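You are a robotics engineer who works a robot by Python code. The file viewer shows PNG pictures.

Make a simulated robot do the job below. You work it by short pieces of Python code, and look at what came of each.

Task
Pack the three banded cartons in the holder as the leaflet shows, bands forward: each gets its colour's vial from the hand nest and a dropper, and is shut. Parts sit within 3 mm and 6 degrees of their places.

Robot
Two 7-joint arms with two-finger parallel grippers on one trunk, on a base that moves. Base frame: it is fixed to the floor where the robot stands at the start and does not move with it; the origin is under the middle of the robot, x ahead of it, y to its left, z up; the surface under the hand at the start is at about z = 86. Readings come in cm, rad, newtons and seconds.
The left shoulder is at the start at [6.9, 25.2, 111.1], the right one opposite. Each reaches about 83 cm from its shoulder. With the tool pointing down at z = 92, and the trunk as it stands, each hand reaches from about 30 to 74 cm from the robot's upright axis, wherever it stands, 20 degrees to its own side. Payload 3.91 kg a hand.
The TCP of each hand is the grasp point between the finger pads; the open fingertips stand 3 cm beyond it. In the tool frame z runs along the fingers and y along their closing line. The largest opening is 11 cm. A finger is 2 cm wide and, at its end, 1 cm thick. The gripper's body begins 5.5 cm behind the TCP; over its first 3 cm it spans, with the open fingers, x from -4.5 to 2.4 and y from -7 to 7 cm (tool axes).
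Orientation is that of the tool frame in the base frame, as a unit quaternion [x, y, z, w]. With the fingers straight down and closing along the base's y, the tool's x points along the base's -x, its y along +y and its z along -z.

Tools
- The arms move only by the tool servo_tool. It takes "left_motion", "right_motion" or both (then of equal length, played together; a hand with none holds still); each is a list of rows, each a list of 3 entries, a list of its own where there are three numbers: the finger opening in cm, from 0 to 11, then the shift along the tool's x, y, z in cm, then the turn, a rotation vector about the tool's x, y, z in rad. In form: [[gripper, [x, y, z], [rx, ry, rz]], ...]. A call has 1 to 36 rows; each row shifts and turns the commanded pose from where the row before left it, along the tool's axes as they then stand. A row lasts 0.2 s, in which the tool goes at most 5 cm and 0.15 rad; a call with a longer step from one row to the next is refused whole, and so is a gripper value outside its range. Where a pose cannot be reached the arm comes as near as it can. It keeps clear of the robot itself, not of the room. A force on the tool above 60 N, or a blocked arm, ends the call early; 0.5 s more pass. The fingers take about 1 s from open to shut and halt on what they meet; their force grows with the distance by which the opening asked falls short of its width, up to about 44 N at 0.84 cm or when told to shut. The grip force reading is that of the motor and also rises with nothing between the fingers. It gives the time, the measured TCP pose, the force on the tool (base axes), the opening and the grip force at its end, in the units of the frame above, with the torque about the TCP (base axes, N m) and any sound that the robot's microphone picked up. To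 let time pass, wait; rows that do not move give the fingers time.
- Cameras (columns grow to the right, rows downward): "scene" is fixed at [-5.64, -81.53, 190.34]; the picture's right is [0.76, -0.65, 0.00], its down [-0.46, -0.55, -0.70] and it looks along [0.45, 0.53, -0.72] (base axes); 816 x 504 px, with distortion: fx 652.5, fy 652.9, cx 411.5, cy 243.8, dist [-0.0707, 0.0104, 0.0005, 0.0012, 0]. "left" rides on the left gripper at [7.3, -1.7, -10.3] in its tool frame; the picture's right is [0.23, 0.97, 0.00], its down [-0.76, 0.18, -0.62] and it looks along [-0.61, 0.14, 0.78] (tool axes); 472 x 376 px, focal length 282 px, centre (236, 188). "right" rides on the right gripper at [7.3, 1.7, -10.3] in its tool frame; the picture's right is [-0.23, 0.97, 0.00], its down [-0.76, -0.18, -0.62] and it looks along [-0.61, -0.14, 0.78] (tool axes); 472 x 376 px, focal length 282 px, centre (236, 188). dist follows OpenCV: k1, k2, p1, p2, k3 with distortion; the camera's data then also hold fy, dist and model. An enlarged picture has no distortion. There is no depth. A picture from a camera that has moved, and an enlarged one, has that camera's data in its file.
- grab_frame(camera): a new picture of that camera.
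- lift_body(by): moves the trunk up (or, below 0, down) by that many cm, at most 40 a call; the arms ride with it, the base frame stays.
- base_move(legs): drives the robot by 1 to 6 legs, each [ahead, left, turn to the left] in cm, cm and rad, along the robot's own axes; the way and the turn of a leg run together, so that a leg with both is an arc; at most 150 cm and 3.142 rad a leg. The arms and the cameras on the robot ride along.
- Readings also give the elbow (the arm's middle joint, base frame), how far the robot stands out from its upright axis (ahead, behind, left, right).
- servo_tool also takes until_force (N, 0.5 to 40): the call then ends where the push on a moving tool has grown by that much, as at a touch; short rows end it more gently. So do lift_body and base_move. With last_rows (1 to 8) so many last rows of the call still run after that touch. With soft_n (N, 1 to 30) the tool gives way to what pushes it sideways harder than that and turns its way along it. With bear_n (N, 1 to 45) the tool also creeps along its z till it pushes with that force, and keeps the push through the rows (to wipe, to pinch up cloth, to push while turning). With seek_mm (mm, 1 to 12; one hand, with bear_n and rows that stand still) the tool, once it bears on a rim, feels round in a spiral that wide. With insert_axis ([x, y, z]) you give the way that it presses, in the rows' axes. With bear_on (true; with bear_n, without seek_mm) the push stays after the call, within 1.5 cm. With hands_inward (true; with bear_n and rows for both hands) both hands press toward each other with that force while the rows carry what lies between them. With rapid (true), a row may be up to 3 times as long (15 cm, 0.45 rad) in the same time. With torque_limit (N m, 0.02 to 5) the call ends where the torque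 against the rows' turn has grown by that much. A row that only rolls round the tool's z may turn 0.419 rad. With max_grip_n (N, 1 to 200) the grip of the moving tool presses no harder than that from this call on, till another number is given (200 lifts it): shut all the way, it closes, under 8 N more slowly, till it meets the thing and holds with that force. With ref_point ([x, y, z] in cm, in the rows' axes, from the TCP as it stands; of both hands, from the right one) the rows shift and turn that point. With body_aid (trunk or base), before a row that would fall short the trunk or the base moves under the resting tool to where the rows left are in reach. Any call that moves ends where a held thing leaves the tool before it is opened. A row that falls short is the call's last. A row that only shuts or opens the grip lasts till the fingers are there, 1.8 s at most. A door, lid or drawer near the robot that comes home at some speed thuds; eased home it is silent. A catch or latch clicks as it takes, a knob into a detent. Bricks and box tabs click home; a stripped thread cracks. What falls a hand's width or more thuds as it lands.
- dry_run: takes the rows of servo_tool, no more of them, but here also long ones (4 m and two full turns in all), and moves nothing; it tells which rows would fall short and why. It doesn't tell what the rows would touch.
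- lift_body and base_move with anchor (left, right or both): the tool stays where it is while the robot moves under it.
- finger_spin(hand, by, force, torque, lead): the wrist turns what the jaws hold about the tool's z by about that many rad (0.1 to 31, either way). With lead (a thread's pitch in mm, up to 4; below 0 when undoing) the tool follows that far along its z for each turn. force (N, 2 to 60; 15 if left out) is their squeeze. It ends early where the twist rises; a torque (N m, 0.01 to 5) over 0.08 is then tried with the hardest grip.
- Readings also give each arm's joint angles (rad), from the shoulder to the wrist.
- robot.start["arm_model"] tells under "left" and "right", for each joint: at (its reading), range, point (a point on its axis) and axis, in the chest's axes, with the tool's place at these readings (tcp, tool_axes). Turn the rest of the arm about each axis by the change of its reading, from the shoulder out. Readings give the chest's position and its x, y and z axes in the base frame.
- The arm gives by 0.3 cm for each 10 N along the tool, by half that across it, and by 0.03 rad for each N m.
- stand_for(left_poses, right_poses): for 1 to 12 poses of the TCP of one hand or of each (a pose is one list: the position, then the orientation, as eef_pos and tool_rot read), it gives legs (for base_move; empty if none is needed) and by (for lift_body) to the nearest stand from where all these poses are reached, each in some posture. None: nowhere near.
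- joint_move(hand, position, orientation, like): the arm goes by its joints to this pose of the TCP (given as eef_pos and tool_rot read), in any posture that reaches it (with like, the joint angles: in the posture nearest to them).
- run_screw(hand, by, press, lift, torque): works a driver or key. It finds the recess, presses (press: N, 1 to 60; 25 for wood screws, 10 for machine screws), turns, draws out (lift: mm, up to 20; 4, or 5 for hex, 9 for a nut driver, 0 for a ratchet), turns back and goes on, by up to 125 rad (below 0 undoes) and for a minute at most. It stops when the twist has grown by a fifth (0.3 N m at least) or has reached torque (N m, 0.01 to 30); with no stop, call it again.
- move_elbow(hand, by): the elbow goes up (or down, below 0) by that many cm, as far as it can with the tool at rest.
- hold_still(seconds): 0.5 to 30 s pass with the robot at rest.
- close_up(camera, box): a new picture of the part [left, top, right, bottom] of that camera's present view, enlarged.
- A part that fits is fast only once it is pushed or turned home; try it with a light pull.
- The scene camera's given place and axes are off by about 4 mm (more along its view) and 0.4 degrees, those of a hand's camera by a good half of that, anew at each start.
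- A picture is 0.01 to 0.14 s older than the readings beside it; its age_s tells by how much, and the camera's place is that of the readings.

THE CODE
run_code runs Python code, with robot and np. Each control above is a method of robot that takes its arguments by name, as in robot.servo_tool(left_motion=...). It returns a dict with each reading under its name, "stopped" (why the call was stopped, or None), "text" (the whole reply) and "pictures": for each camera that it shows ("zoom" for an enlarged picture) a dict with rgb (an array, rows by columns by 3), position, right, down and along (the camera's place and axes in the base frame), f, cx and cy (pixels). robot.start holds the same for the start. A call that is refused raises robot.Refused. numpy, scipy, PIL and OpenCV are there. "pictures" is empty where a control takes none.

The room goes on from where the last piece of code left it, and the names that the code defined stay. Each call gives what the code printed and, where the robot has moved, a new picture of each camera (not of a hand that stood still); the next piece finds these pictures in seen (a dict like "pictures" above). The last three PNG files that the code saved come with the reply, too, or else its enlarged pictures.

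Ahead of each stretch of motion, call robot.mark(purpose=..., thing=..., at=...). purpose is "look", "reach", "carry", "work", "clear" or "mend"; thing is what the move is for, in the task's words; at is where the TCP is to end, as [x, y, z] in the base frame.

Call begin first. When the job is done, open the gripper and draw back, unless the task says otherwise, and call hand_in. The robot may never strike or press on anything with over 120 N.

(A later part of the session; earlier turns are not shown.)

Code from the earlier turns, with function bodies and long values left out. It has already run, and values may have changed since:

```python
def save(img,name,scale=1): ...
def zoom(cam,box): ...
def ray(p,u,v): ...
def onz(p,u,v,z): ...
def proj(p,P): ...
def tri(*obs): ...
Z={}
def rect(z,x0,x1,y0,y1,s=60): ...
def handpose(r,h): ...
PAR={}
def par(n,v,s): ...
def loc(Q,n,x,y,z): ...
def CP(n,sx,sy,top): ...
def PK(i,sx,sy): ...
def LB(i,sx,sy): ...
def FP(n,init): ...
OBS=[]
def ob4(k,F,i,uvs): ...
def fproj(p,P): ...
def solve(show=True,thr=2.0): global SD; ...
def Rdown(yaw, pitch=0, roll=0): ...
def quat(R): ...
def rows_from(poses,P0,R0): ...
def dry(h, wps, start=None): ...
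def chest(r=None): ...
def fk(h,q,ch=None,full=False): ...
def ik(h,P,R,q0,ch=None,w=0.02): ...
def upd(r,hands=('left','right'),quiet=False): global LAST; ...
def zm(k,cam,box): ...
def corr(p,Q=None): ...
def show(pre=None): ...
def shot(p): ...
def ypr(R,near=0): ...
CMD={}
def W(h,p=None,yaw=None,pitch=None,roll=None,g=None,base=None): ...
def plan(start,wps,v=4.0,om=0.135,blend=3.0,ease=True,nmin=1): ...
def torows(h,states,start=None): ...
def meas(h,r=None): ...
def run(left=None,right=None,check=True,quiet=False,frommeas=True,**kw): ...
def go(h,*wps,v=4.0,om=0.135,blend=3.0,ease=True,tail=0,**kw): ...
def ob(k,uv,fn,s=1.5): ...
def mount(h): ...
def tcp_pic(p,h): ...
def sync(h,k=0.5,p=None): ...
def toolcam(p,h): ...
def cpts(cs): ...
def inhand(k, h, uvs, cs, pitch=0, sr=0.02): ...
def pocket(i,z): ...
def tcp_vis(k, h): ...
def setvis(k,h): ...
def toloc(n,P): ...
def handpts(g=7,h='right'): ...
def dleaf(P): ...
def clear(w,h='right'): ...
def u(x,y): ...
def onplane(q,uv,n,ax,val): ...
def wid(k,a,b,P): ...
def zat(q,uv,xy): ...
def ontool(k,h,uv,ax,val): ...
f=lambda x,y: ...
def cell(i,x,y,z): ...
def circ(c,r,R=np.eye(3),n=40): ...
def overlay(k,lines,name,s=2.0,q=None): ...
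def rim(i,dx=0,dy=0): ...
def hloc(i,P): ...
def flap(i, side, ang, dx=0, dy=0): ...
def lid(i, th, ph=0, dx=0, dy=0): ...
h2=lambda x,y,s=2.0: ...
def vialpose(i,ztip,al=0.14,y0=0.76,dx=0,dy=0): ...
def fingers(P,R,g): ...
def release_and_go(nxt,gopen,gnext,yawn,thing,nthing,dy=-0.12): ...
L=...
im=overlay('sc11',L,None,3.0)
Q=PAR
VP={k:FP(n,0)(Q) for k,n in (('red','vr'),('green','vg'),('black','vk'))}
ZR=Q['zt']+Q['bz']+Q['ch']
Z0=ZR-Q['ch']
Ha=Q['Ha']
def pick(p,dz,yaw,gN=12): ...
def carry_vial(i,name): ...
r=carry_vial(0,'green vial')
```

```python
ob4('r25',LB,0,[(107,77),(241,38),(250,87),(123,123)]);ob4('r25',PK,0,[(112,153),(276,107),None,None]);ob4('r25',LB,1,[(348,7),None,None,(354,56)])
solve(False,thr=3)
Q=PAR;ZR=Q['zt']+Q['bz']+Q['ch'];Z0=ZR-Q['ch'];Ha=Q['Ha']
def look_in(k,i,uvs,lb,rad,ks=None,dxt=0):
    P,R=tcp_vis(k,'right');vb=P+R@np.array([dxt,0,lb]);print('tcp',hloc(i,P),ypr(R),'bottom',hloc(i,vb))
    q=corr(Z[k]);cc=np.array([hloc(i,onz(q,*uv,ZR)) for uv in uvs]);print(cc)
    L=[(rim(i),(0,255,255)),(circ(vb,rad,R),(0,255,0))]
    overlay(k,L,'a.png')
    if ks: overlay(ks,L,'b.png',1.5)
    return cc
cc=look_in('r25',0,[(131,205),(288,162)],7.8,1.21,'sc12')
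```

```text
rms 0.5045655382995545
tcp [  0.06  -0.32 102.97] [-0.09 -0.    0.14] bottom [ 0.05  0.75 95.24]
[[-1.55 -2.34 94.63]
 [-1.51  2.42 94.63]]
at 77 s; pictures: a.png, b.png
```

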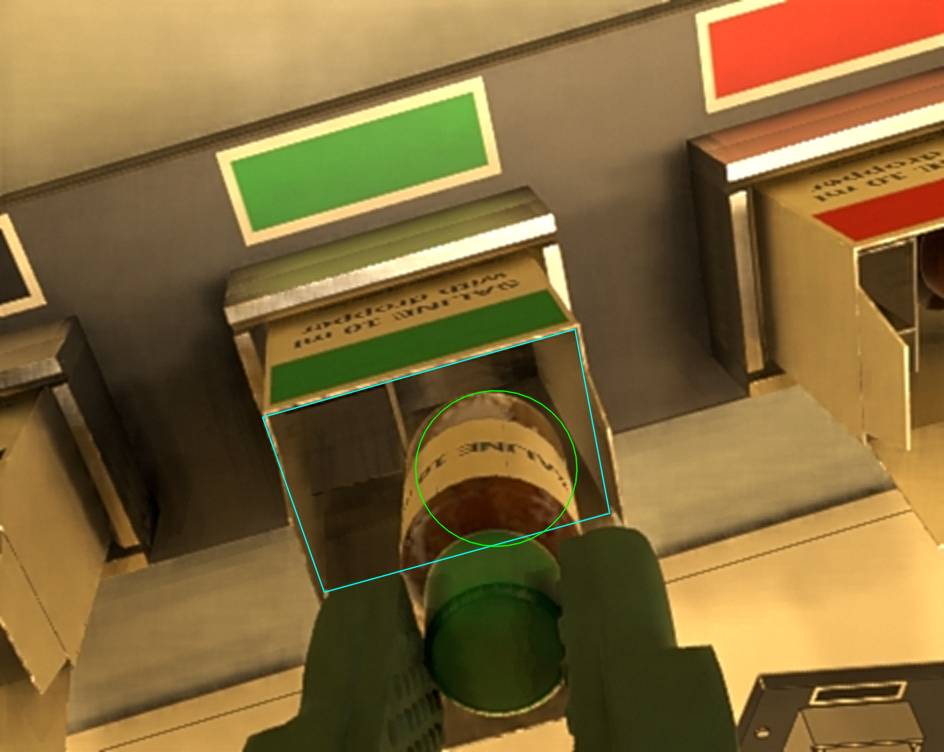

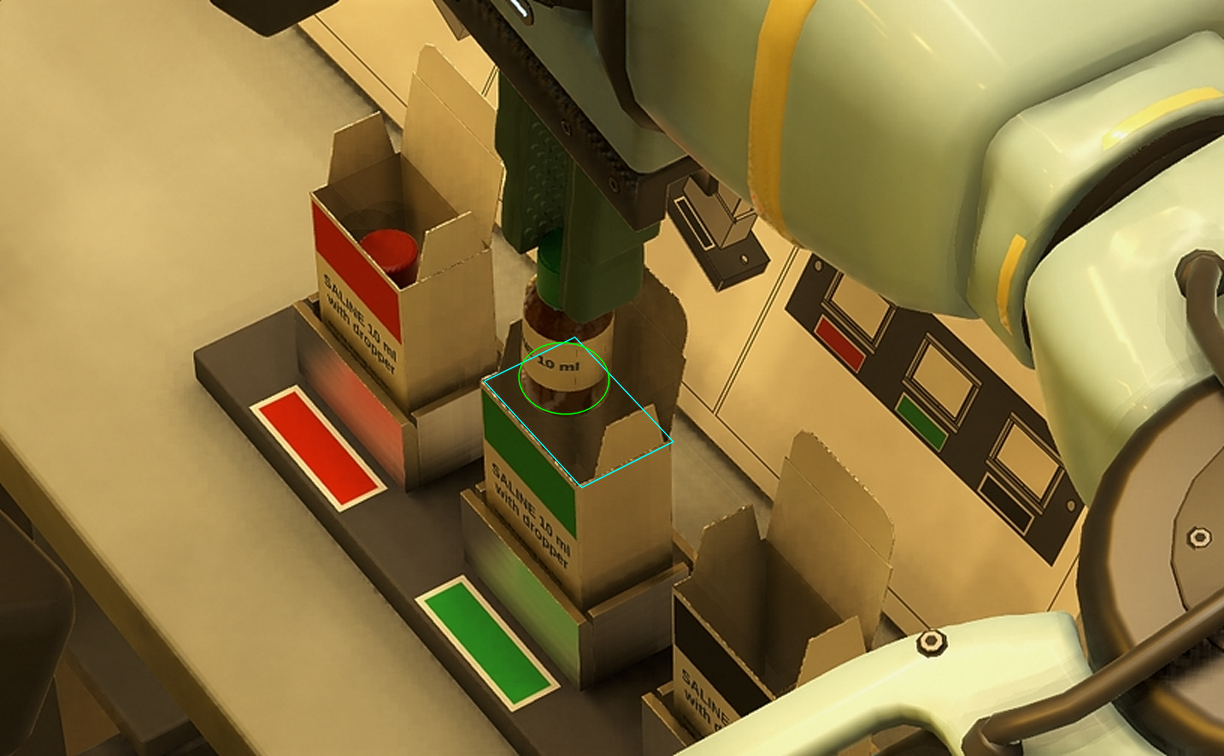

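```python
def insert_vial(k,i,cc):
    setvis(k,'right');dx=cc[:,0].mean()+PAR['cd']/2;dy=cc[:,1].mean();print(dx,dy)
    zs=np.linspace(12.6,7.7,11)[1:];y0=np.interp(zs,[7.7,9.0,10.05,12.6],[0.74,0.82,0.92,1.1])
    st=[vialpose(i,z,y0=y,dx=dx,dy=dy) for z,y in zip(zs,y0)]
    r=run(right=st,frommeas=False,until_force=4.5);print(hloc(i,meas('right')[:3]));sync('right',0.5)
    return r
r=insert_vial('r25',0,cc)
if not r['stopped']:
    r=release_and_go(VP['black'],2.15,3.0,Ha,'green vial','black vial')
    zm('r26','right',[130,30,360,190]);zm('sc13','scene',[345,205,435,305]);sync('right',0)
```

```text
-0.0672974386453018 0.03901045254069491
stopped: None t 79.3
right [49.79 -8.2  97.85] yaw/pitch/roll [-0.09, -0.002, 0.138] F [-0.6, 0.2, 0.4] M [0.0, 0.0, -0.03] g 1.68 9.2 q [2.217, 0.356, -1.564, 1.831, -1.428, 1.452, -1.574]
  | right joints allow a turn about the tool's z of: [5.061, -1.396]
  err right [-0.019, 0.072, -0.111, 0.002, -0.002, -0.002] rows 10
[-0.09  0.09 97.85]
right pic-cmd [0.002, 0.149, -0.234, 0.002, -0.001, -0.001] read-cmd [-0.019, 0.072, -0.111, 0.002, -0.002, -0.002]
stopped: None t 80.2
right [49.75 -8.13 97.81] yaw/pitch/roll [-0.09, -0.002, 0.138] F [-0.5, -0.2, 0.2] M [0.02, -0.01, 0.01] g 2.17 0.0 q [2.215, 0.361, -1.564, 1.833, -1.428, 1.454, -1.576]
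  | right joints allow a turn about the tool's z of: [5.061, -1.396]
  err right [-0.057, 0.201, -0.055, 0.001, -0.002, -0.001] rows 3
stopped: None t 82.8
right [ 46.22 -35.65  98.69] yaw/pitch/roll [-0.092, -0.002, 0.008] F [0.6, -0.2, 0.2] M [0.04, -0.02, 0.0] g 2.97 0.1 q [2.258, 1.121, -1.56, 2.168, -1.401, 1.665, -1.993]
  | right joints allow a turn about the tool's z of: [4.887, -0.873]
  err right [-0.132, -0.112, -0.033, -0.0, -0.002, 0.008] rows 11
right pic-cmd [-0.129, -0.135, 0.105, 0.0, -0.003, 0.007] read-cmd [-0.132, -0.112, -0.033, -0.0, -0.002, 0.008]
at 83 s; pictures: scene, right, 213_zoom.png, 214_zoom.png
```

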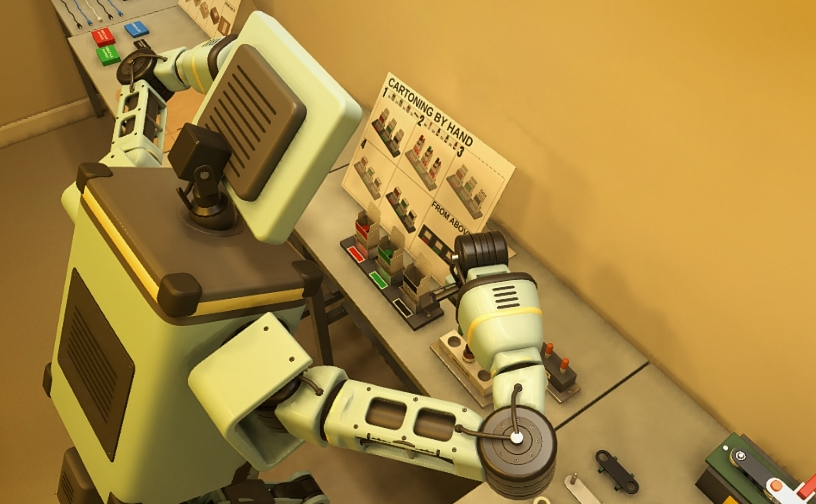

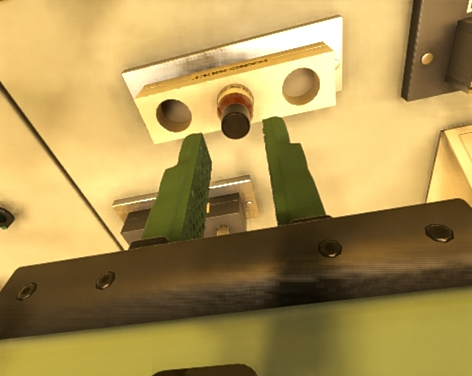

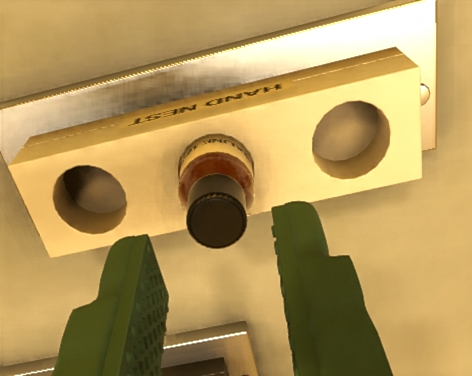

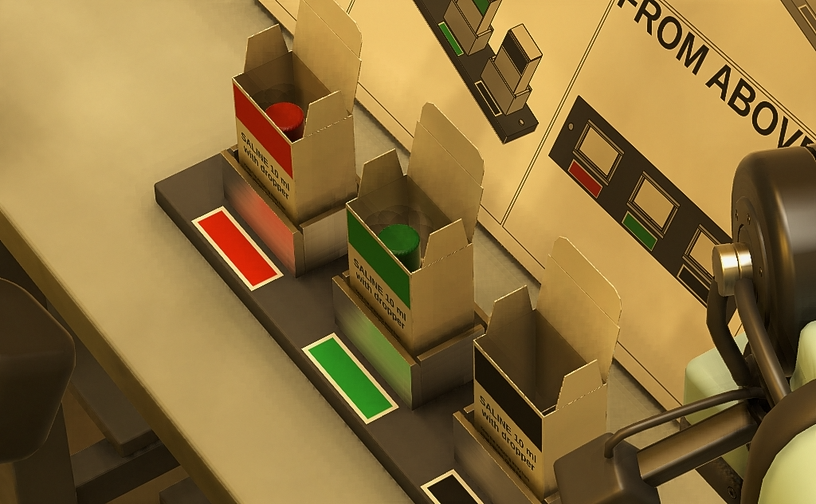

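```python
print('green cap',hloc(0,onz(corr(Z['sc13']),401,238,Z0+5.45)))
ob('r26',(216,219.5),FP('vk',0),1);ob('r26',(10,165),FP('n1',0));ob('r26',(52,256),FP('n2',0))
solve(False,thr=3)
Q=PAR;VP={k:FP(n,0)(Q) for k,n in (('red','vr'),('green','vg'),('black','vk'))}
setvis('r26','right');print(CMD['right'],VP['black'])
r,w=pick(VP['black'],2.3,Ha)
assert 1.5<r['right_gripper_width']<1.9
r=carry_vial(-1,'black vial')
zm('r27','right',[150,0,310,170]);zm('sc14','scene',[375,220,455,320]);sync('right',0)
```

```text
green cap [ 0.19  1.04 92.74]
rms 0.5033631528900412
[ 46.27 -35.61  98.84  -0.09  -0.     0.01   3.  ] [ 46.34 -35.56  93.72]
stopped: None t 84.0
right [ 46.43 -35.53  95.85] yaw/pitch/roll [-0.094, -0.002, -0.006] F [-0.5, 0.5, -0.5] M [0.0, 0.03, 0.03] g 2.97 0.0 q [2.199, 1.117, -1.588, 2.18, -1.475, 1.623, -1.984]
  | right joints allow a turn about the tool's z of: [4.887, -0.873]
  err right [0.09, 0.029, -0.171, -0.002, -0.002, -0.006] rows 4
stopped: None t 85.4
right [ 46.43 -35.52  95.85] yaw/pitch/roll [-0.094, -0.002, -0.006] F [0.0, -0.3, 0.2] M [-0.02, -0.04, -0.02] g 1.65 11.1 q [2.199, 1.117, -1.588, 2.18, -1.475, 1.623, -1.984]
  | right joints allow a turn about the tool's z of: [4.887, -0.873]
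  err right [0.09, 0.039, -0.171, -0.002, -0.002, -0.006] rows 1
right pic-cmd [0.165, -0.016, -0.199, -0.0, 0.0, -0.006] read-cmd [0.09, 0.039, -0.171, -0.002, -0.002, -0.006]
stopped: None t 87.9
right [ 49.11 -17.49 102.73] yaw/pitch/roll [-0.094, 0.001, 0.14] F [-0.1, -0.8, 0.0] M [-0.02, 0.01, 0.01] g 1.65 11.9 q [2.297, 0.63, -1.504, 1.977, -1.314, 1.539, -1.681]
  | right joints allow a turn about the tool's z of: [4.887, -1.222]
  err right [0.094, 0.12, -0.131, -0.002, 0.001, 0.0] rows 10
right pic-cmd [0.047, 0.11, 0.011, -0.003, 0.003, -0.001] read-cmd [0.094, 0.12, -0.131, -0.002, 0.001, 0.0]
at 88 s; pictures: scene, right, 223_zoom.png, 224_zoom.png
```

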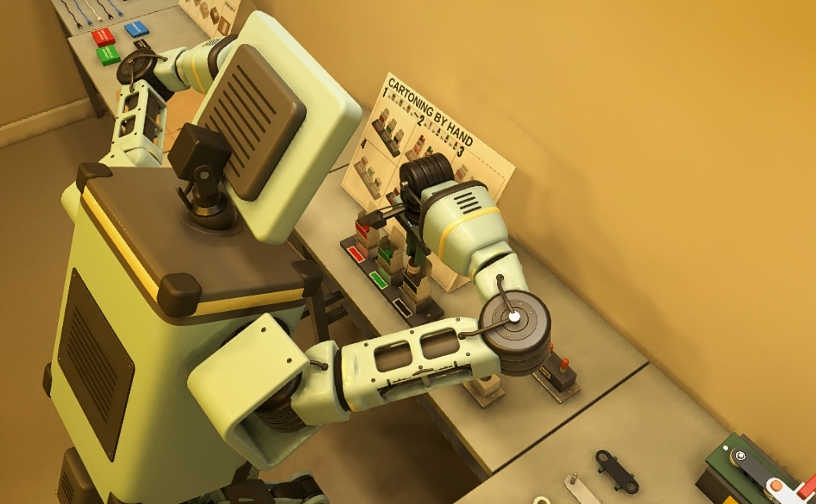

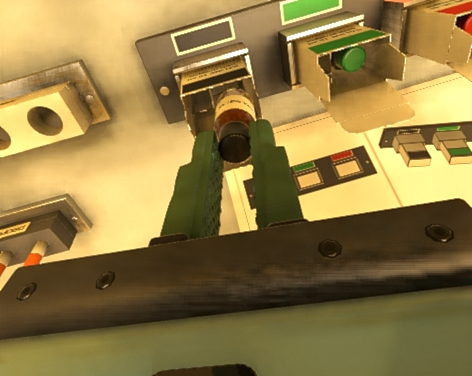

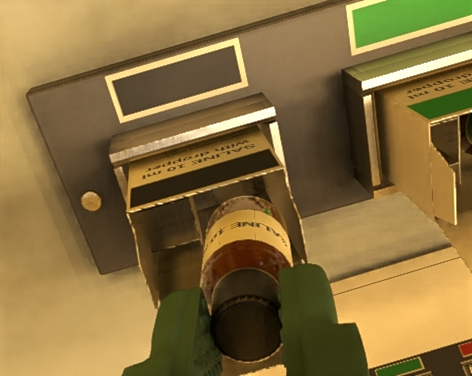

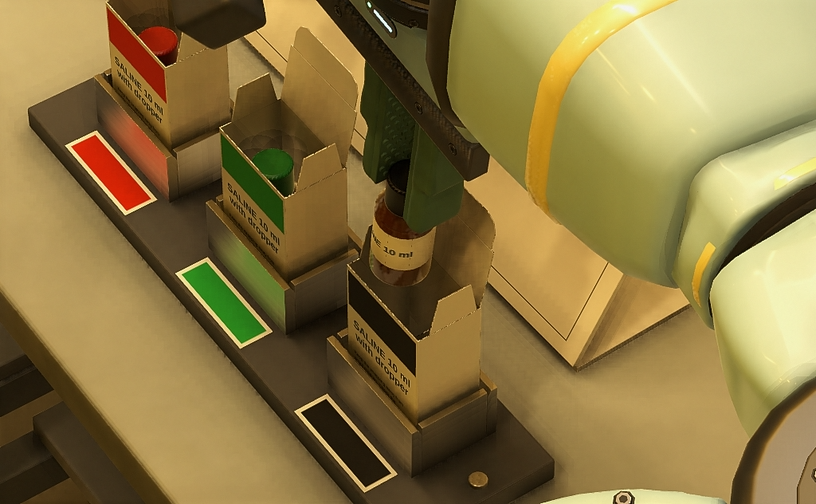

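```python
ob4('r27',LB,-1,[(105,77),(238,37),(248,86),(121,123)]);ob4('r27',PK,-1,[(109,153),(274,106),None,None]);ob4('r27',LB,0,[(346,5),None,None,(352,55)])
solve(False,thr=3)
cc=look_in('r27',-1,[(127,211),(284,166)],7.55,1.21)
zm('r28','right',[305,20,415,110]);save(Z['r28']['rgb'],'b.png',2)
zm('sc15','scene',[368,235,418,290]);save(Z['sc15']['rgb'],'c.png',1.5)
```

```text
rms 0.4987414727043232
tcp [  0.06  -0.26 102.87] [-0.09  0.    0.14] bottom [ 0.08  0.78 95.39]
[[-1.42 -2.43 94.63]
 [-1.42  2.34 94.63]]
at 88 s; pictures: a.png, b.png, c.png
```

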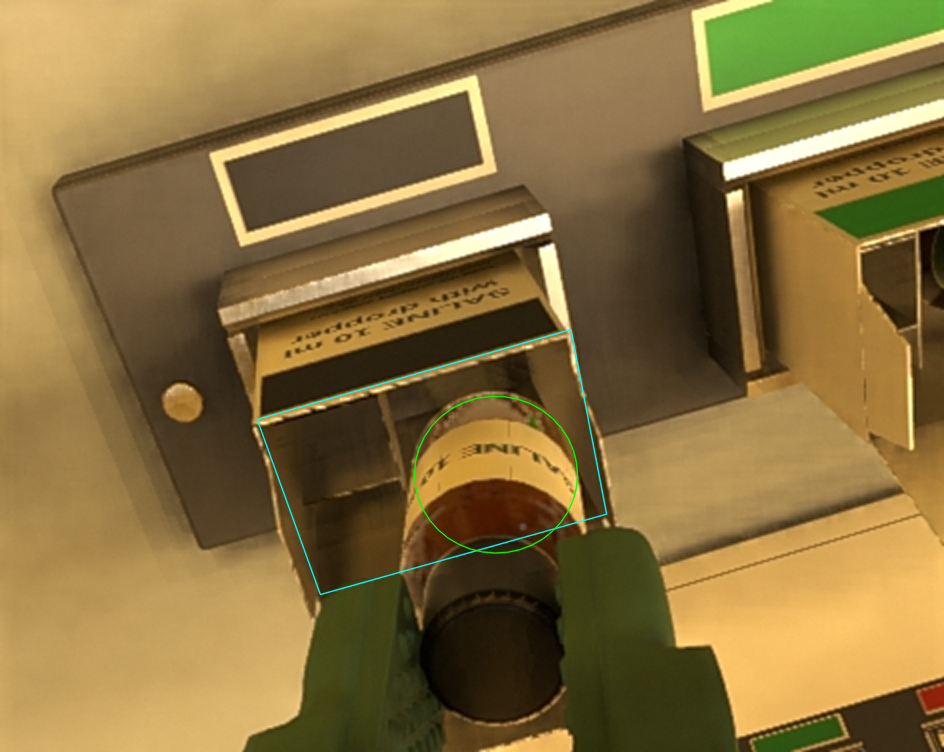

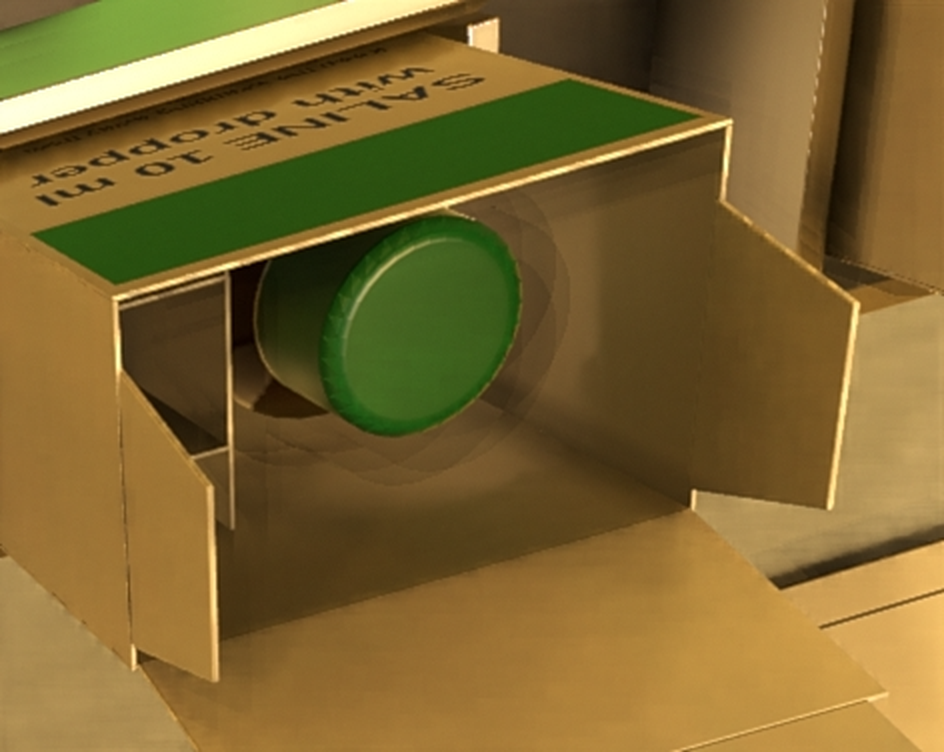

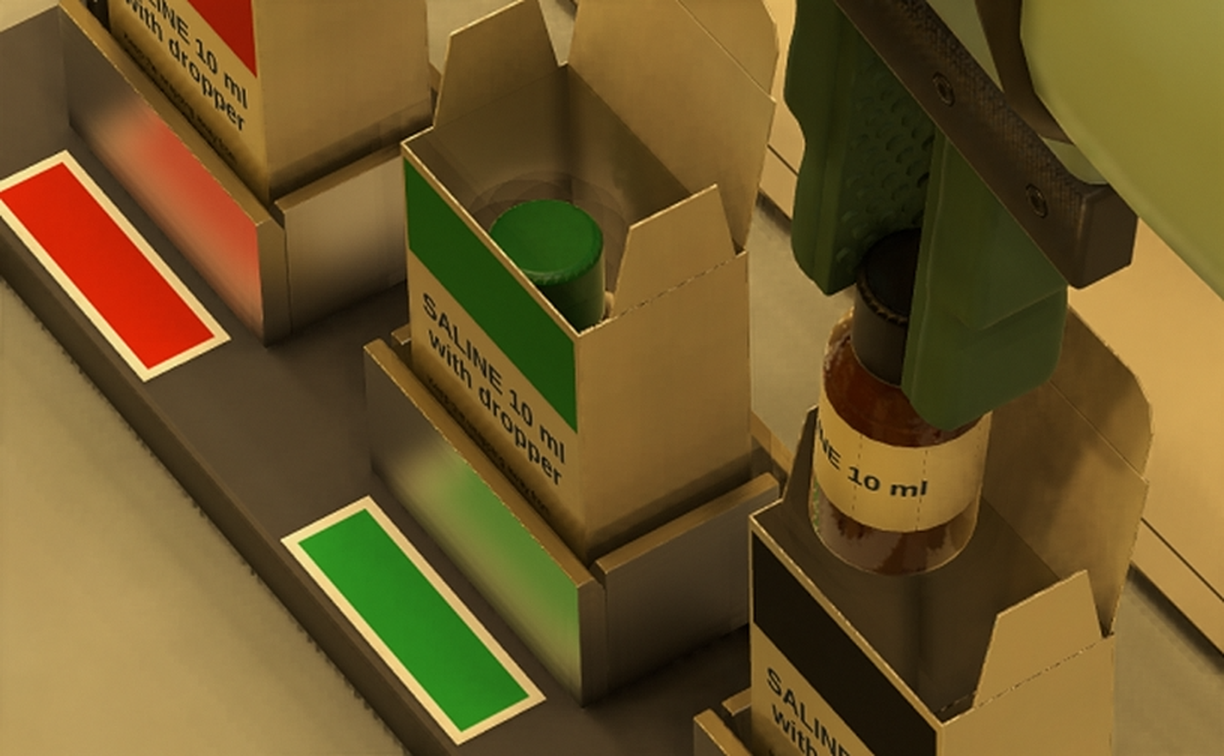

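```python
Xg,e=tri((corr(Z['r28']),*h2(423,324)),(corr(Z['sc15']),*h2(546,239,1.5)));print('green cap',hloc(0,Xg)-[0,0,Z0],e)
print([hloc(0,onz(corr(Z['r28']),*h2(*uv),ZR)) for uv in[(113,296),(731,120)]])
cc[:,0]+=0.06
r=insert_vial('r27',-1,cc)
Q=PAR;DP=[FP(f'p{i}',0)(Q)+[0,0,0.55] for i in range(3)];print(DP)
YD=Ha-np.pi/2
if not r['stopped']:
    off=cell(0,0,0.4,0)-cell(0,0,0,0)
    r=release_and_go(DP[2]+off,2.15,2.6,YD,'black vial','dropper')
    zm('r29','right',[160,40,320,210]);zm('sc16','scene',[345,205,445,325]);sync('right',0)
```

```text
green cap [0.01 1.   5.56] [0.03981379158969908, 0.039813791589720704]
[array([-1.5 , -2.3 , 94.63]), array([-1.5 ,  2.51, 94.63])]
0.10114019931365159 -0.04335522898259159
stopped: None t 90.2
right [ 49.06 -17.44  97.67] yaw/pitch/roll [-0.094, 0.001, 0.14] F [0.0, -0.9, -0.3] M [0.0, 0.02, -0.01] g 1.65 11.6 q [2.211, 0.637, -1.569, 2.014, -1.421, 1.461, -1.669]
  | right joints allow a turn about the tool's z of: [4.712, -1.222]
  err right [-0.081, -0.107, -0.291, -0.002, 0.001, 0.0] rows 10
[ 0.03 -0.17 97.67]
right pic-cmd [-0.074, -0.114, -0.289, -0.003, 0.001, -0.001] read-cmd [-0.081, -0.107, -0.291, -0.002, 0.001, 0.0]
[array([ 57.16, -48.61,  93.91]), array([ 57.53, -44.63,  93.91]), array([ 57.88, -40.67,  93.91])]
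stopped: None t 91.1
right [ 49.13 -17.49  97.69] yaw/pitch/roll [-0.094, 0.001, 0.14] F [0.1, 0.2, 0.1] M [0.01, -0.04, -0.01] g 2.14 0.0 q [2.211, 0.639, -1.569, 2.012, -1.421, 1.461, -1.672]
  | right joints allow a turn about the tool's z of: [4.712, -1.222]
  err right [0.027, 0.018, -0.126, -0.001, 0.001, 0.001] rows 3
stopped: None t 94.6
right [ 57.95 -40.19  98.86] yaw/pitch/roll [-1.663, 0.001, 0.001] F [0.3, 0.2, -0.3] M [-0.01, 0.01, -0.05] g 2.57 0.0 q [2.3, 0.962, -1.707, 1.677, -1.435, 1.613, -0.771]
  | right joints allow a turn about the tool's z of: [3.84, -2.094]
  err right [0.036, 0.081, -0.052, 0.0, 0.001, 0.001] rows 15
right pic-cmd [0.008, 0.125, -0.101, -0.0, 0.003, 0.0] read-cmd [0.036, 0.081, -0.052, 0.0, 0.001, 0.001]
at 95 s; pictures: scene, right, 235_zoom.png, 236_zoom.png
```

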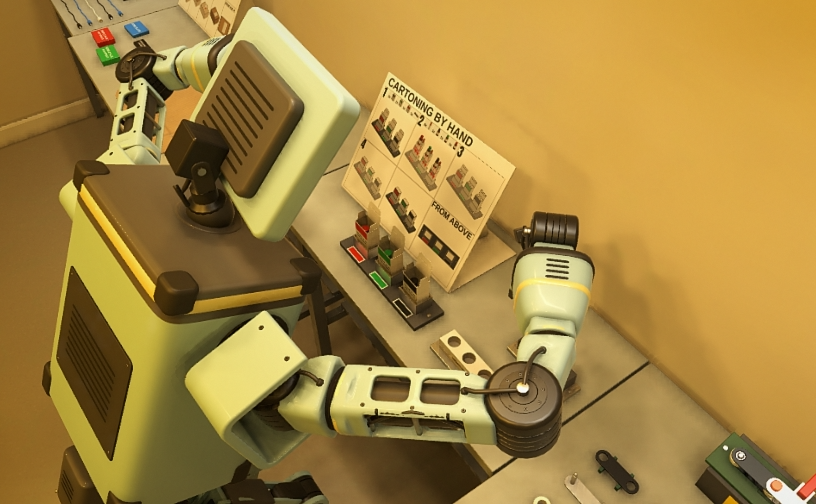

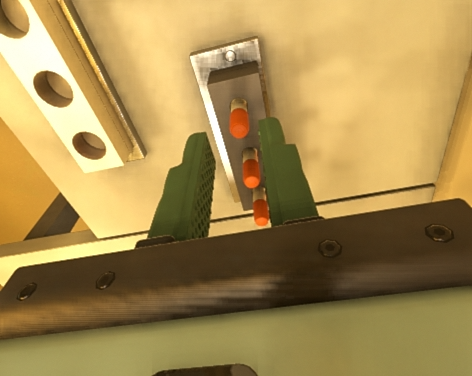

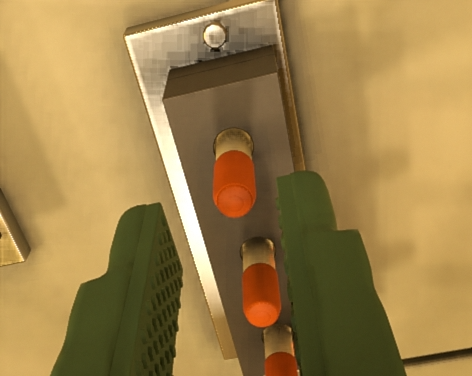

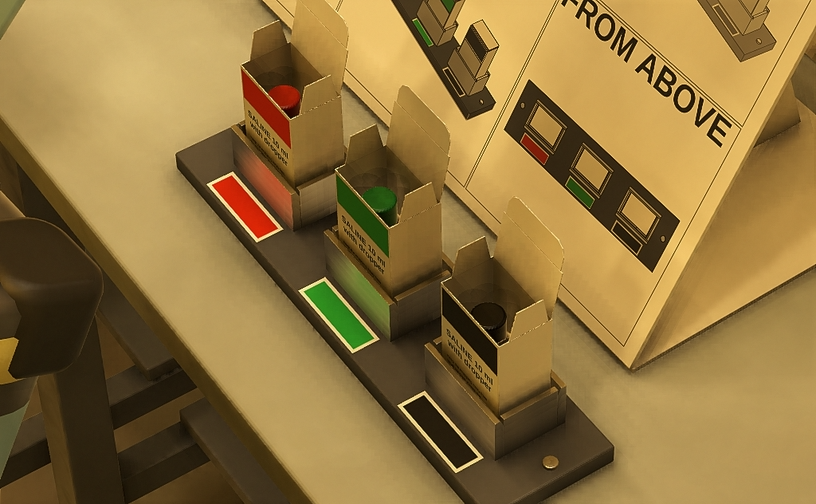

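```python
ob('r29',(234,199),FP('p2',0),1.5);ob('r29',(263,310),FP('p1',0),1.5)
solve(False,thr=3);show(('p0','p1','p2'))
Q=PAR;DP=[FP(f'p{i}',0)(Q)+[0,0,0.45] for i in range(3)]
setvis('r29','right');print(CMD['right'],DP[2]+off)
def droppose(i,ztip,dx=0,dy=0,offy=0.4):
    return W('right',cell(i,dx,dy-1.47+offy,Z0+ztip+3),yaw=YD,pitch=0,roll=0)
def carry_drop(i):
    c=CMD['right'].copy();tg=droppose(i,12.4)
    robot.mark(purpose='carry',thing='dropper',at=list(droppose(i,7.7)[:3]))
    st=plan(c,[W('right',c[:3]+[0,0,2.6])],v=1.4,ease=False)
    mid=W('right',cell(i,-0.8,-6,107.5),yaw=YD,pitch=0,roll=0);ab=tg.copy();ab[2]+=3.5
    st+=plan(st[-1],[W('right',c[:3]+[-1,1,10.5]),mid,ab,tg],blend=3)
    print('bottoms',[hloc(0,w[:3]-[0,0,7.6]).round(1).tolist() for w in st]);print(np.array([clear(w) for w in st]).min(0))
    return run(right=st,frommeas=False)
r,w=pick(DP[2]+off,2.0,YD,gN=10)
zm('r30','right',[185,70,295,200])
assert 0.8<r['right_gripper_width']<1.35
r=carry_drop(1)
zm('r31','right',[170,30,320,190]);zm('sc17','scene',[330,170,420,270]);sync('right',0)
```

```text
rms 0.49794820556534153
p00 57.177±0.059; p01 -48.635±0.050; p02 93.342±0.116; p10 57.563±0.050; p11 -44.655±0.046; p12 93.340±0.112; p20 57.901±0.051; p21 -40.701±0.046; p22 93.345±0.114
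[ 57.86 -40.11  98.8   -1.66   0.    -0.     2.6 ] [ 57.94 -40.3   93.8 ]
stopped: None t 96.0
right [ 58.09 -40.4   95.95] yaw/pitch/roll [-1.663, 0.001, 0.001] F [-0.4, -0.2, 0.0] M [-0.03, 0.03, 0.01] g 2.57 0.1 q [2.25, 0.97, -1.719, 1.684, -1.471, 1.56, -0.773]
  | right joints allow a turn about the tool's z of: [3.84, -2.094]
  err right [0.152, -0.097, 0.155, 0.0, 0.001, 0.001] rows 5
stopped: None t 97.3
right [ 58.09 -40.42  95.93] yaw/pitch/roll [-1.663, -0.003, -0.006] F [-0.4, -0.1, 0.3] M [0.02, -0.01, -0.02] g 1.08 15.8 q [2.246, 0.969, -1.717, 1.679, -1.466, 1.562, -0.778]
  | right joints allow a turn about the tool's z of: [3.84, -2.094]
  err right [0.152, -0.117, 0.135, 0.0, -0.003, -0.006] rows 1
right pic-cmd [-0.034, -0.141, 0.211, -0.0, -0.002, -0.005] read-cmd [0.152, -0.117, 0.135, 0.0, -0.003, -0.006]
bottoms [[11.0, -31.2, 89.6], [11.0, -31.2, 90.9], [10.7, -31.0, 92.7], [10.2, -30.5, 96.4], [9.2, -28.2, 98.8], [8.1, -24.7, 99.0], [7.0, -21.2, 99.1], [5.8, -17.6, 99.2], [4.7, -14.1, 99.3], [3.6, -10.6, 99.5], [2.4, -7.0, 99.6], [1.3, -3.5, 99.7], [0.2, 0.0, 99.8], [-0.5, 3.7, 99.6], [-0.1, 7.1, 98.5], [-0.0, 7.9, 96.2], [-0.0, 7.9, 95.1]]
[10.64  9.47]
stopped: None t 101.2
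right [ 50.46  -0.56 102.8 ] yaw/pitch/roll [-1.663, -0.001, -0.004] F [-0.1, -0.5, -0.9] M [0.02, 0.01, 0.01] g 1.08 15.3 q [2.377, 0.044, -1.632, 1.494, -1.257, 1.546, -0.042]
  | right joints allow a turn about the tool's z of: [3.316, -2.967]
  err right [-0.144, -0.141, 0.11, 0.0, -0.001, -0.004] rows 17
right pic-cmd [-0.233, -0.085, 0.124, 0.001, -0.002, -0.005] read-cmd [-0.144, -0.141, 0.11, 0.0, -0.001, -0.004]
at 101 s; pictures: scene, right, 243_zoom.png, 246_zoom.png, 247_zoom.png
```

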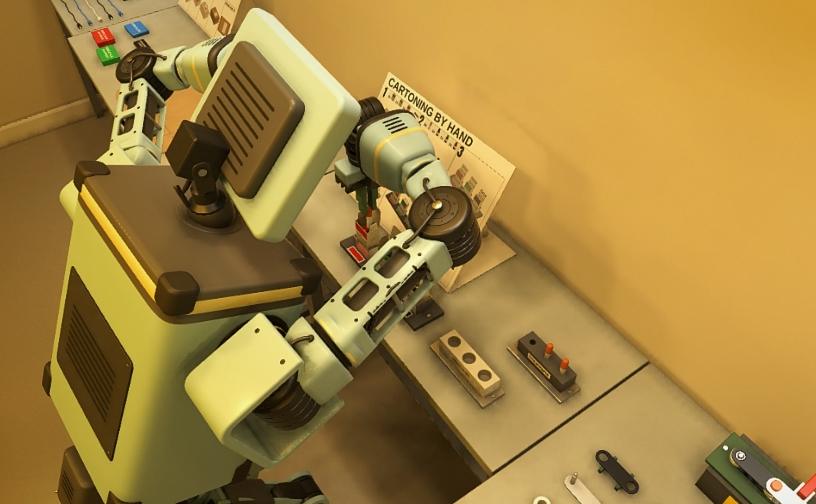

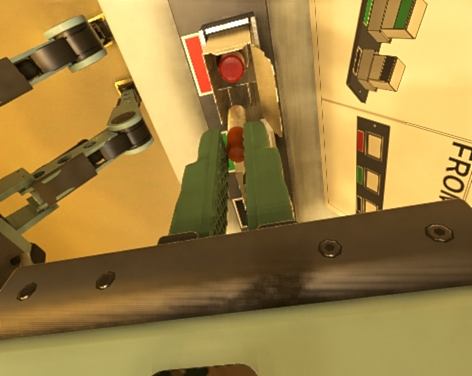

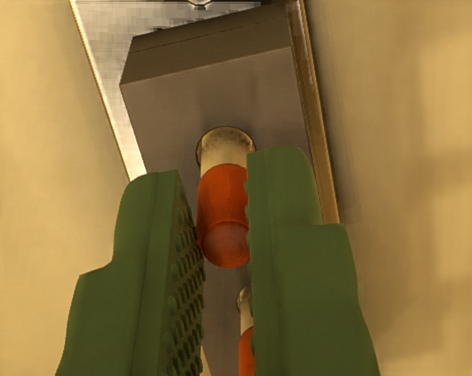

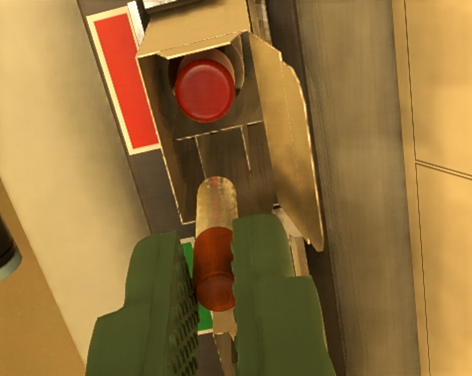

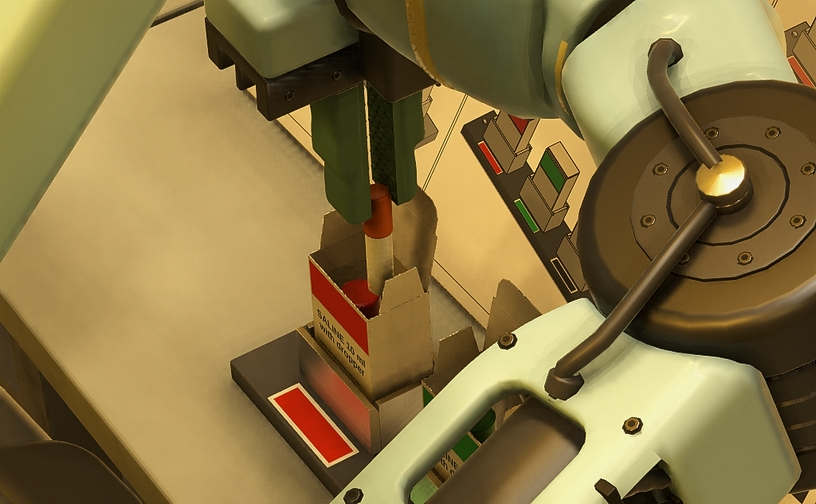

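```python
ob4('r31',LB,1,[(128,155),(86,17),(128,8),(161,149)])
solve(False,thr=3)
def look_drop(k,i,uvs,ks,lb=7.65,dxt=-0.35):
    P,R=tcp_vis(k,'right');vb=P+R@np.array([dxt,0,lb]);print('tcp',hloc(i,P),ypr(R),'bottom',hloc(i,vb))
    q=corr(Z[k]);cc=np.array([hloc(i,onz(q,*uv,ZR)) for uv in uvs]);print(cc,cc.mean(0))
    cl=np.array([cell(i,x,y,Z0+5.27) for x,y in[(-.72,-.6),(.72,-.6),(.72,-2.34),(-.72,-2.34),(-.72,-.6)]])
    L=[(rim(i),(0,255,255)),(cl,(255,0,255)),(circ(vb,.52,R),(0,255,0)),(circ(P+R@np.array([dxt,0,lb-5.15]),.6,R),(0,255,0))]
    im=overlay(k,L,None,3.0);save(im[:1000,200:1100],'a.png')
    im=overlay(ks,L,None,2.5);return cc,im
cc,im=look_drop('r31',1,[(137,55),(249,32),(183,224),(279,205)],'sc17');save(im[350:1050,650:1250],'b.png')
```

```text
rms 0.5306546408173926
  big r31 [161. 149.] [ 5.86 -1.98]
tcp [ -0.13  -1.17 102.8 ] [-1.66 -0.   -0.  ] bottom [-0.16 -1.51 95.15]
[[-1.36  2.38 94.63]
 [ 1.55  2.26 94.63]
 [-1.4  -2.45 94.63]
 [ 1.52 -2.49 94.63]] [ 0.08 -0.07 94.63]
at 101 s; pictures: a.png, b.png
```

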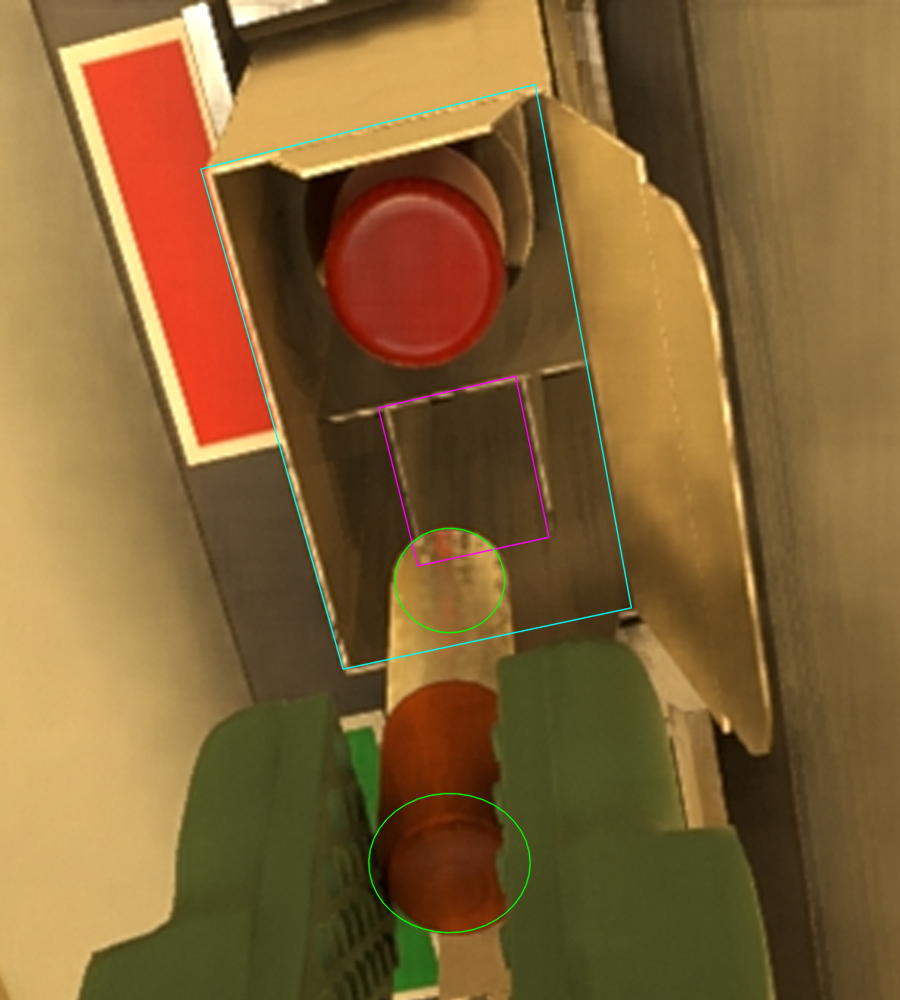

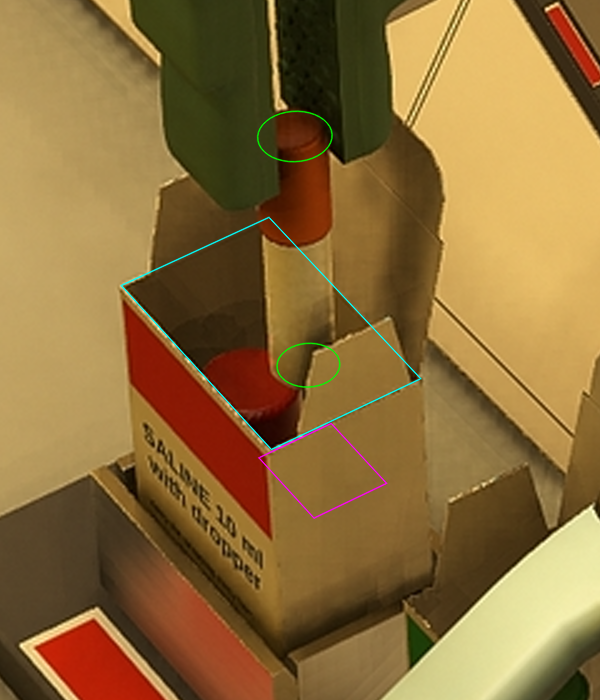

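```python
def insert_drop(k,i,cc,dxt=-0.35,lb=7.65,zend=7.7):
    P,R=setvis(k,'right');m=cc.mean(0)
    vb=hloc(i,P+R@np.array([dxt,0,lb]));t=hloc(i,P)
    dx=m[0]-vb[0];dy=m[1]-1.47-vb[1];print('shift',dx,dy)
    zs=np.linspace(t[2],Z0+zend+3,11)[1:]
    st=[W('right',cell(i,t[0]+dx*min(1,(j+1)/2),t[1]+dy*min(1,(j+1)/2),z)) for j,z in enumerate(zs)]
    r=run(right=st,frommeas=False,until_force=3.5);print(hloc(i,meas('right')[:3]));sync('right',0.5)
    return r
r=insert_drop('r31',1,cc)
OBS[:]=[o for o in OBS if not(o[4]=='r31' and tuple(o[1]) in[(128,8),(161,149)])]
zm('r32','right',[170,50,320,210]);zm('sc18','scene',[335,190,405,270])
```

```text
shift 0.23829277071469568 -0.03764188817337755
stopped: None t 103.5
right [50.79 -0.45 98.07] yaw/pitch/roll [-1.663, 0.001, 0.001] F [-0.4, 0.6, 1.1] M [-0.02, 0.03, 0.0] g 1.08 14.9 q [2.33, 0.038, -1.703, 1.517, -1.307, 1.468, -0.031]
  | right joints allow a turn about the tool's z of: [3.316, -2.967]
  err right [0.109, 0.109, 0.08, -0.002, 0.004, 0.006] rows 10
[ 0.21 -1.09 98.07]
right pic-cmd [0.153, -0.048, -0.071, -0.002, 0.005, 0.006] read-cmd [0.109, 0.109, 0.08, -0.002, 0.004, 0.006]
at 104 s; pictures: scene, right, 253_zoom.png, 254_zoom.png
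```

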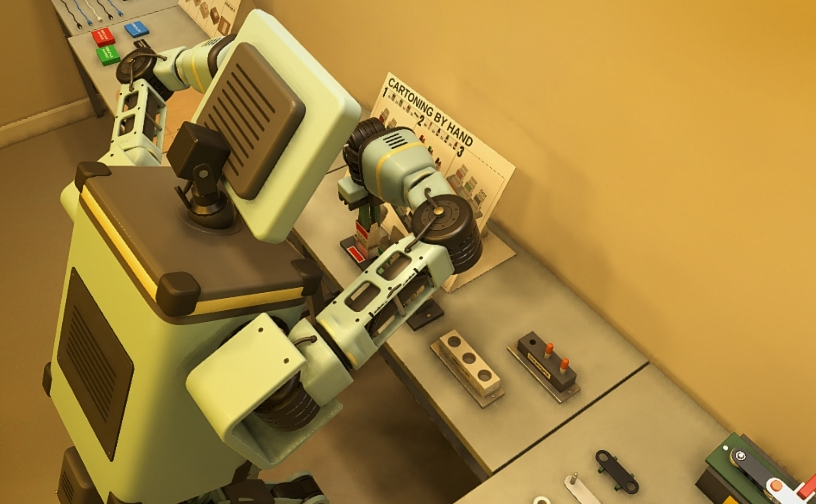

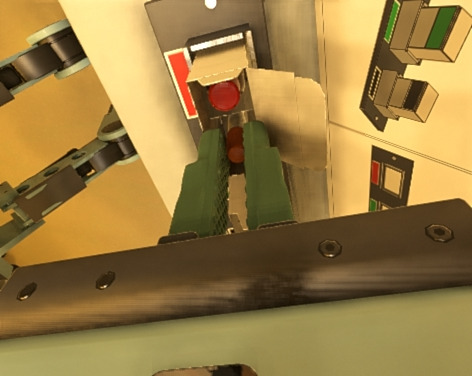

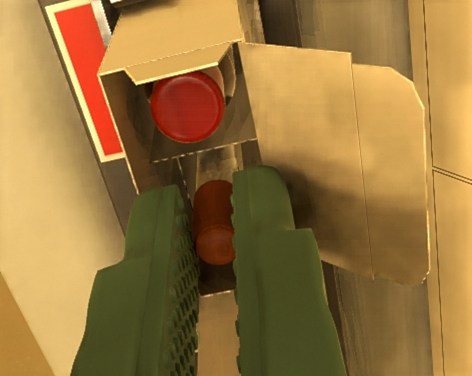

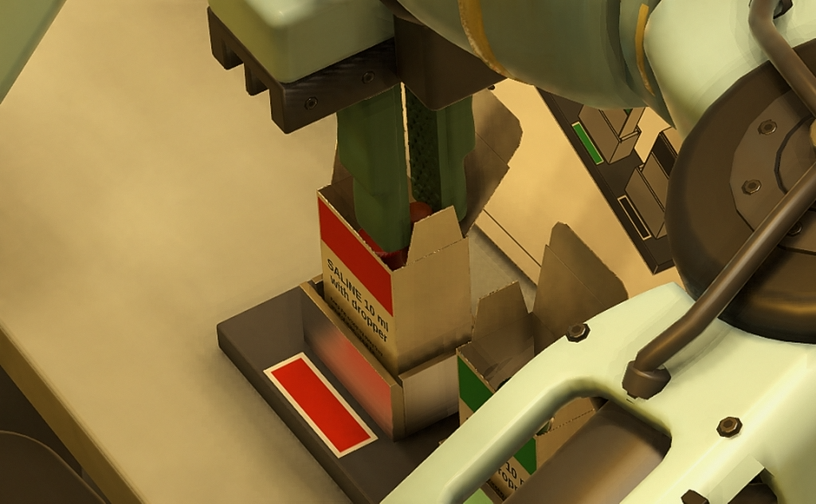

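```python
def release_drop(nxt):
    c=CMD['right'].copy();w0=W('right',c[:3]+[-0.15,0,0],g=1.5)
    robot.mark(purpose='clear',thing='dropper',at=list(c[:3]+[-0.4,0,5.5]))
    run(right=[w0,w0,w0],frommeas=False,check=False)
    up=c[:3]+[-0.5,0,5.8]
    if nxt is None: return w0,up
    robot.mark(purpose='reach',thing='dropper',at=list(nxt+[0,0,2.0]))
    st=plan(w0,[W('right',up,base=w0),W('right',(up+nxt)/2*[1,1,0]+[-1.0,0,104.5],yaw=YD,pitch=0,roll=0,g=2.6),W('right',nxt+[0,0.5,8.0],yaw=YD,pitch=0,roll=0,g=2.6),W('right',nxt+[0,0,5.0],yaw=YD,pitch=0,roll=0,g=2.6)],blend=2.0)
    return run(right=st,frommeas=False)
r=release_drop(DP[1]+off)
zm('r33','right',[160,20,320,210]);zm('sc19','scene',[345,195,445,325]);sync('right',0)
```

```text
stopped: None t 104.2
right [50.6  -0.61 97.98] yaw/pitch/roll [-1.661, 0.003, 0.003] F [0.9, 0.1, -0.3] M [-0.04, -0.01, 0.02] g 1.46 0.1 q [2.332, 0.04, -1.703, 1.524, -1.309, 1.466, -0.026]
  | right joints allow a turn about the tool's z of: [3.316, -2.967]
  err right [-0.0, -0.054, -0.001, 0.001, 0.003, 0.004] rows 3
stopped: None t 107.7
right [ 57.67 -44.    98.72] yaw/pitch/roll [-1.661, -0.003, 0.006] F [0.8, 0.0, -0.2] M [0.03, -0.02, -0.02] g 2.53 0.0 q [2.306, 1.037, -1.71, 1.656, -1.445, 1.62, -0.866]
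  | right joints allow a turn about the tool's z of: [3.84, -2.094]
  err right [0.07, 0.257, -0.07, 0.001, -0.003, 0.006] rows 15
right pic-cmd [-0.074, 0.114, -0.256, 0.001, -0.003, 0.003] read-cmd [0.07, 0.257, -0.07, 0.001, -0.003, 0.006]
at 108 s; pictures: scene, right, 259_zoom.png, 260_zoom.png
```

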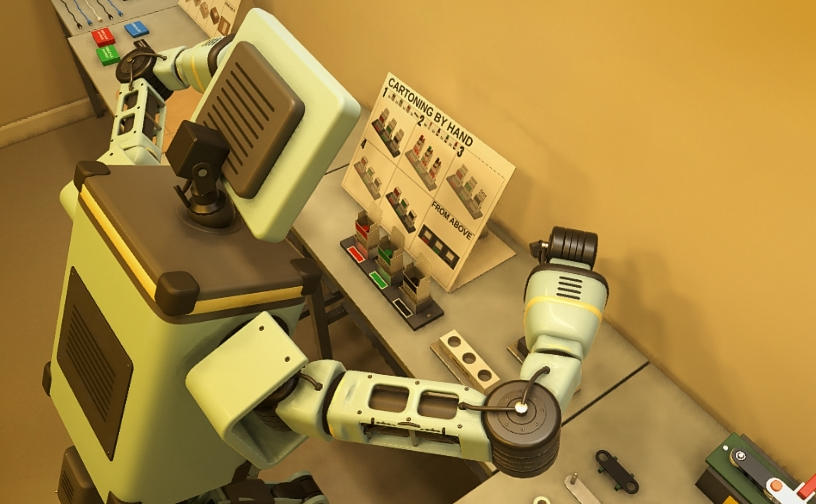

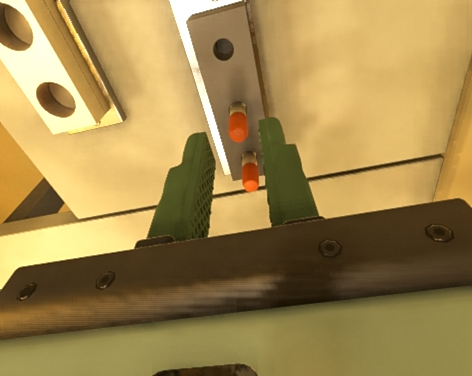

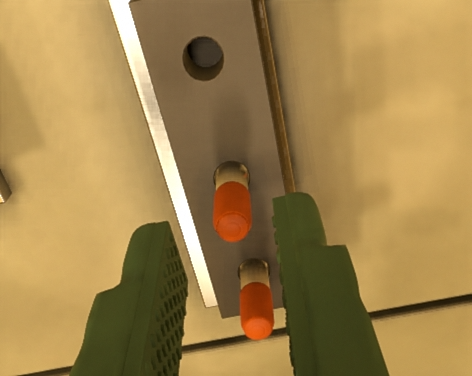

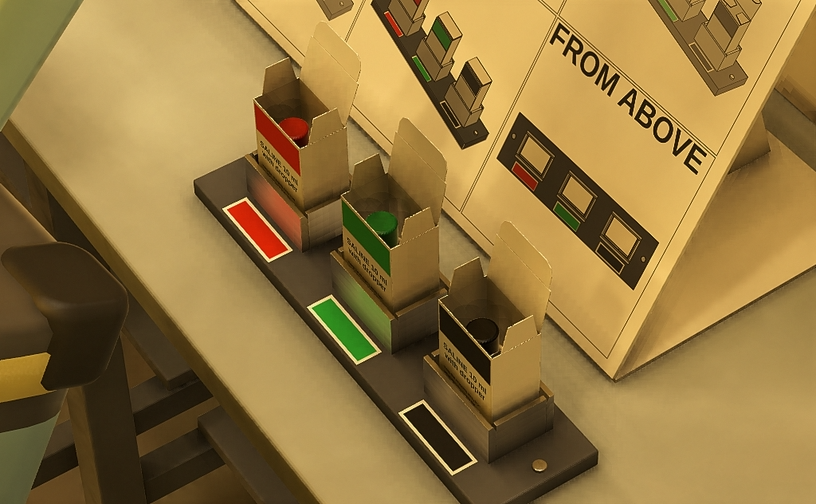

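```python
ob('r33',(232,224),FP('p1',0),1.5);ob('r33',(258,325),FP('p0',0),1.5);ob('r33',(222,317),FP('d1',0))
solve(False,thr=3)
L=[(rim(1),(0,255,255))]+[(lid(1,np.radians(a)),c) for a,c in((102,(0,255,0)),(110,(255,0,255)))]
im=overlay('sc19',L,None,4.0);save(im[0:900,900:1600],'a.png')
L=[(rim(1,0.15),(0,255,255))]+[(lid(1,np.radians(a),dx=0.15),c) for a,c in((120,(0,255,0)),(130,(255,0,255)),(140,(0,0,255)))]
overlay('r32',L,'b.png',2.0)
```

```text
rms 0.4995018462108009
at 108 s; pictures: a.png, b.png
```

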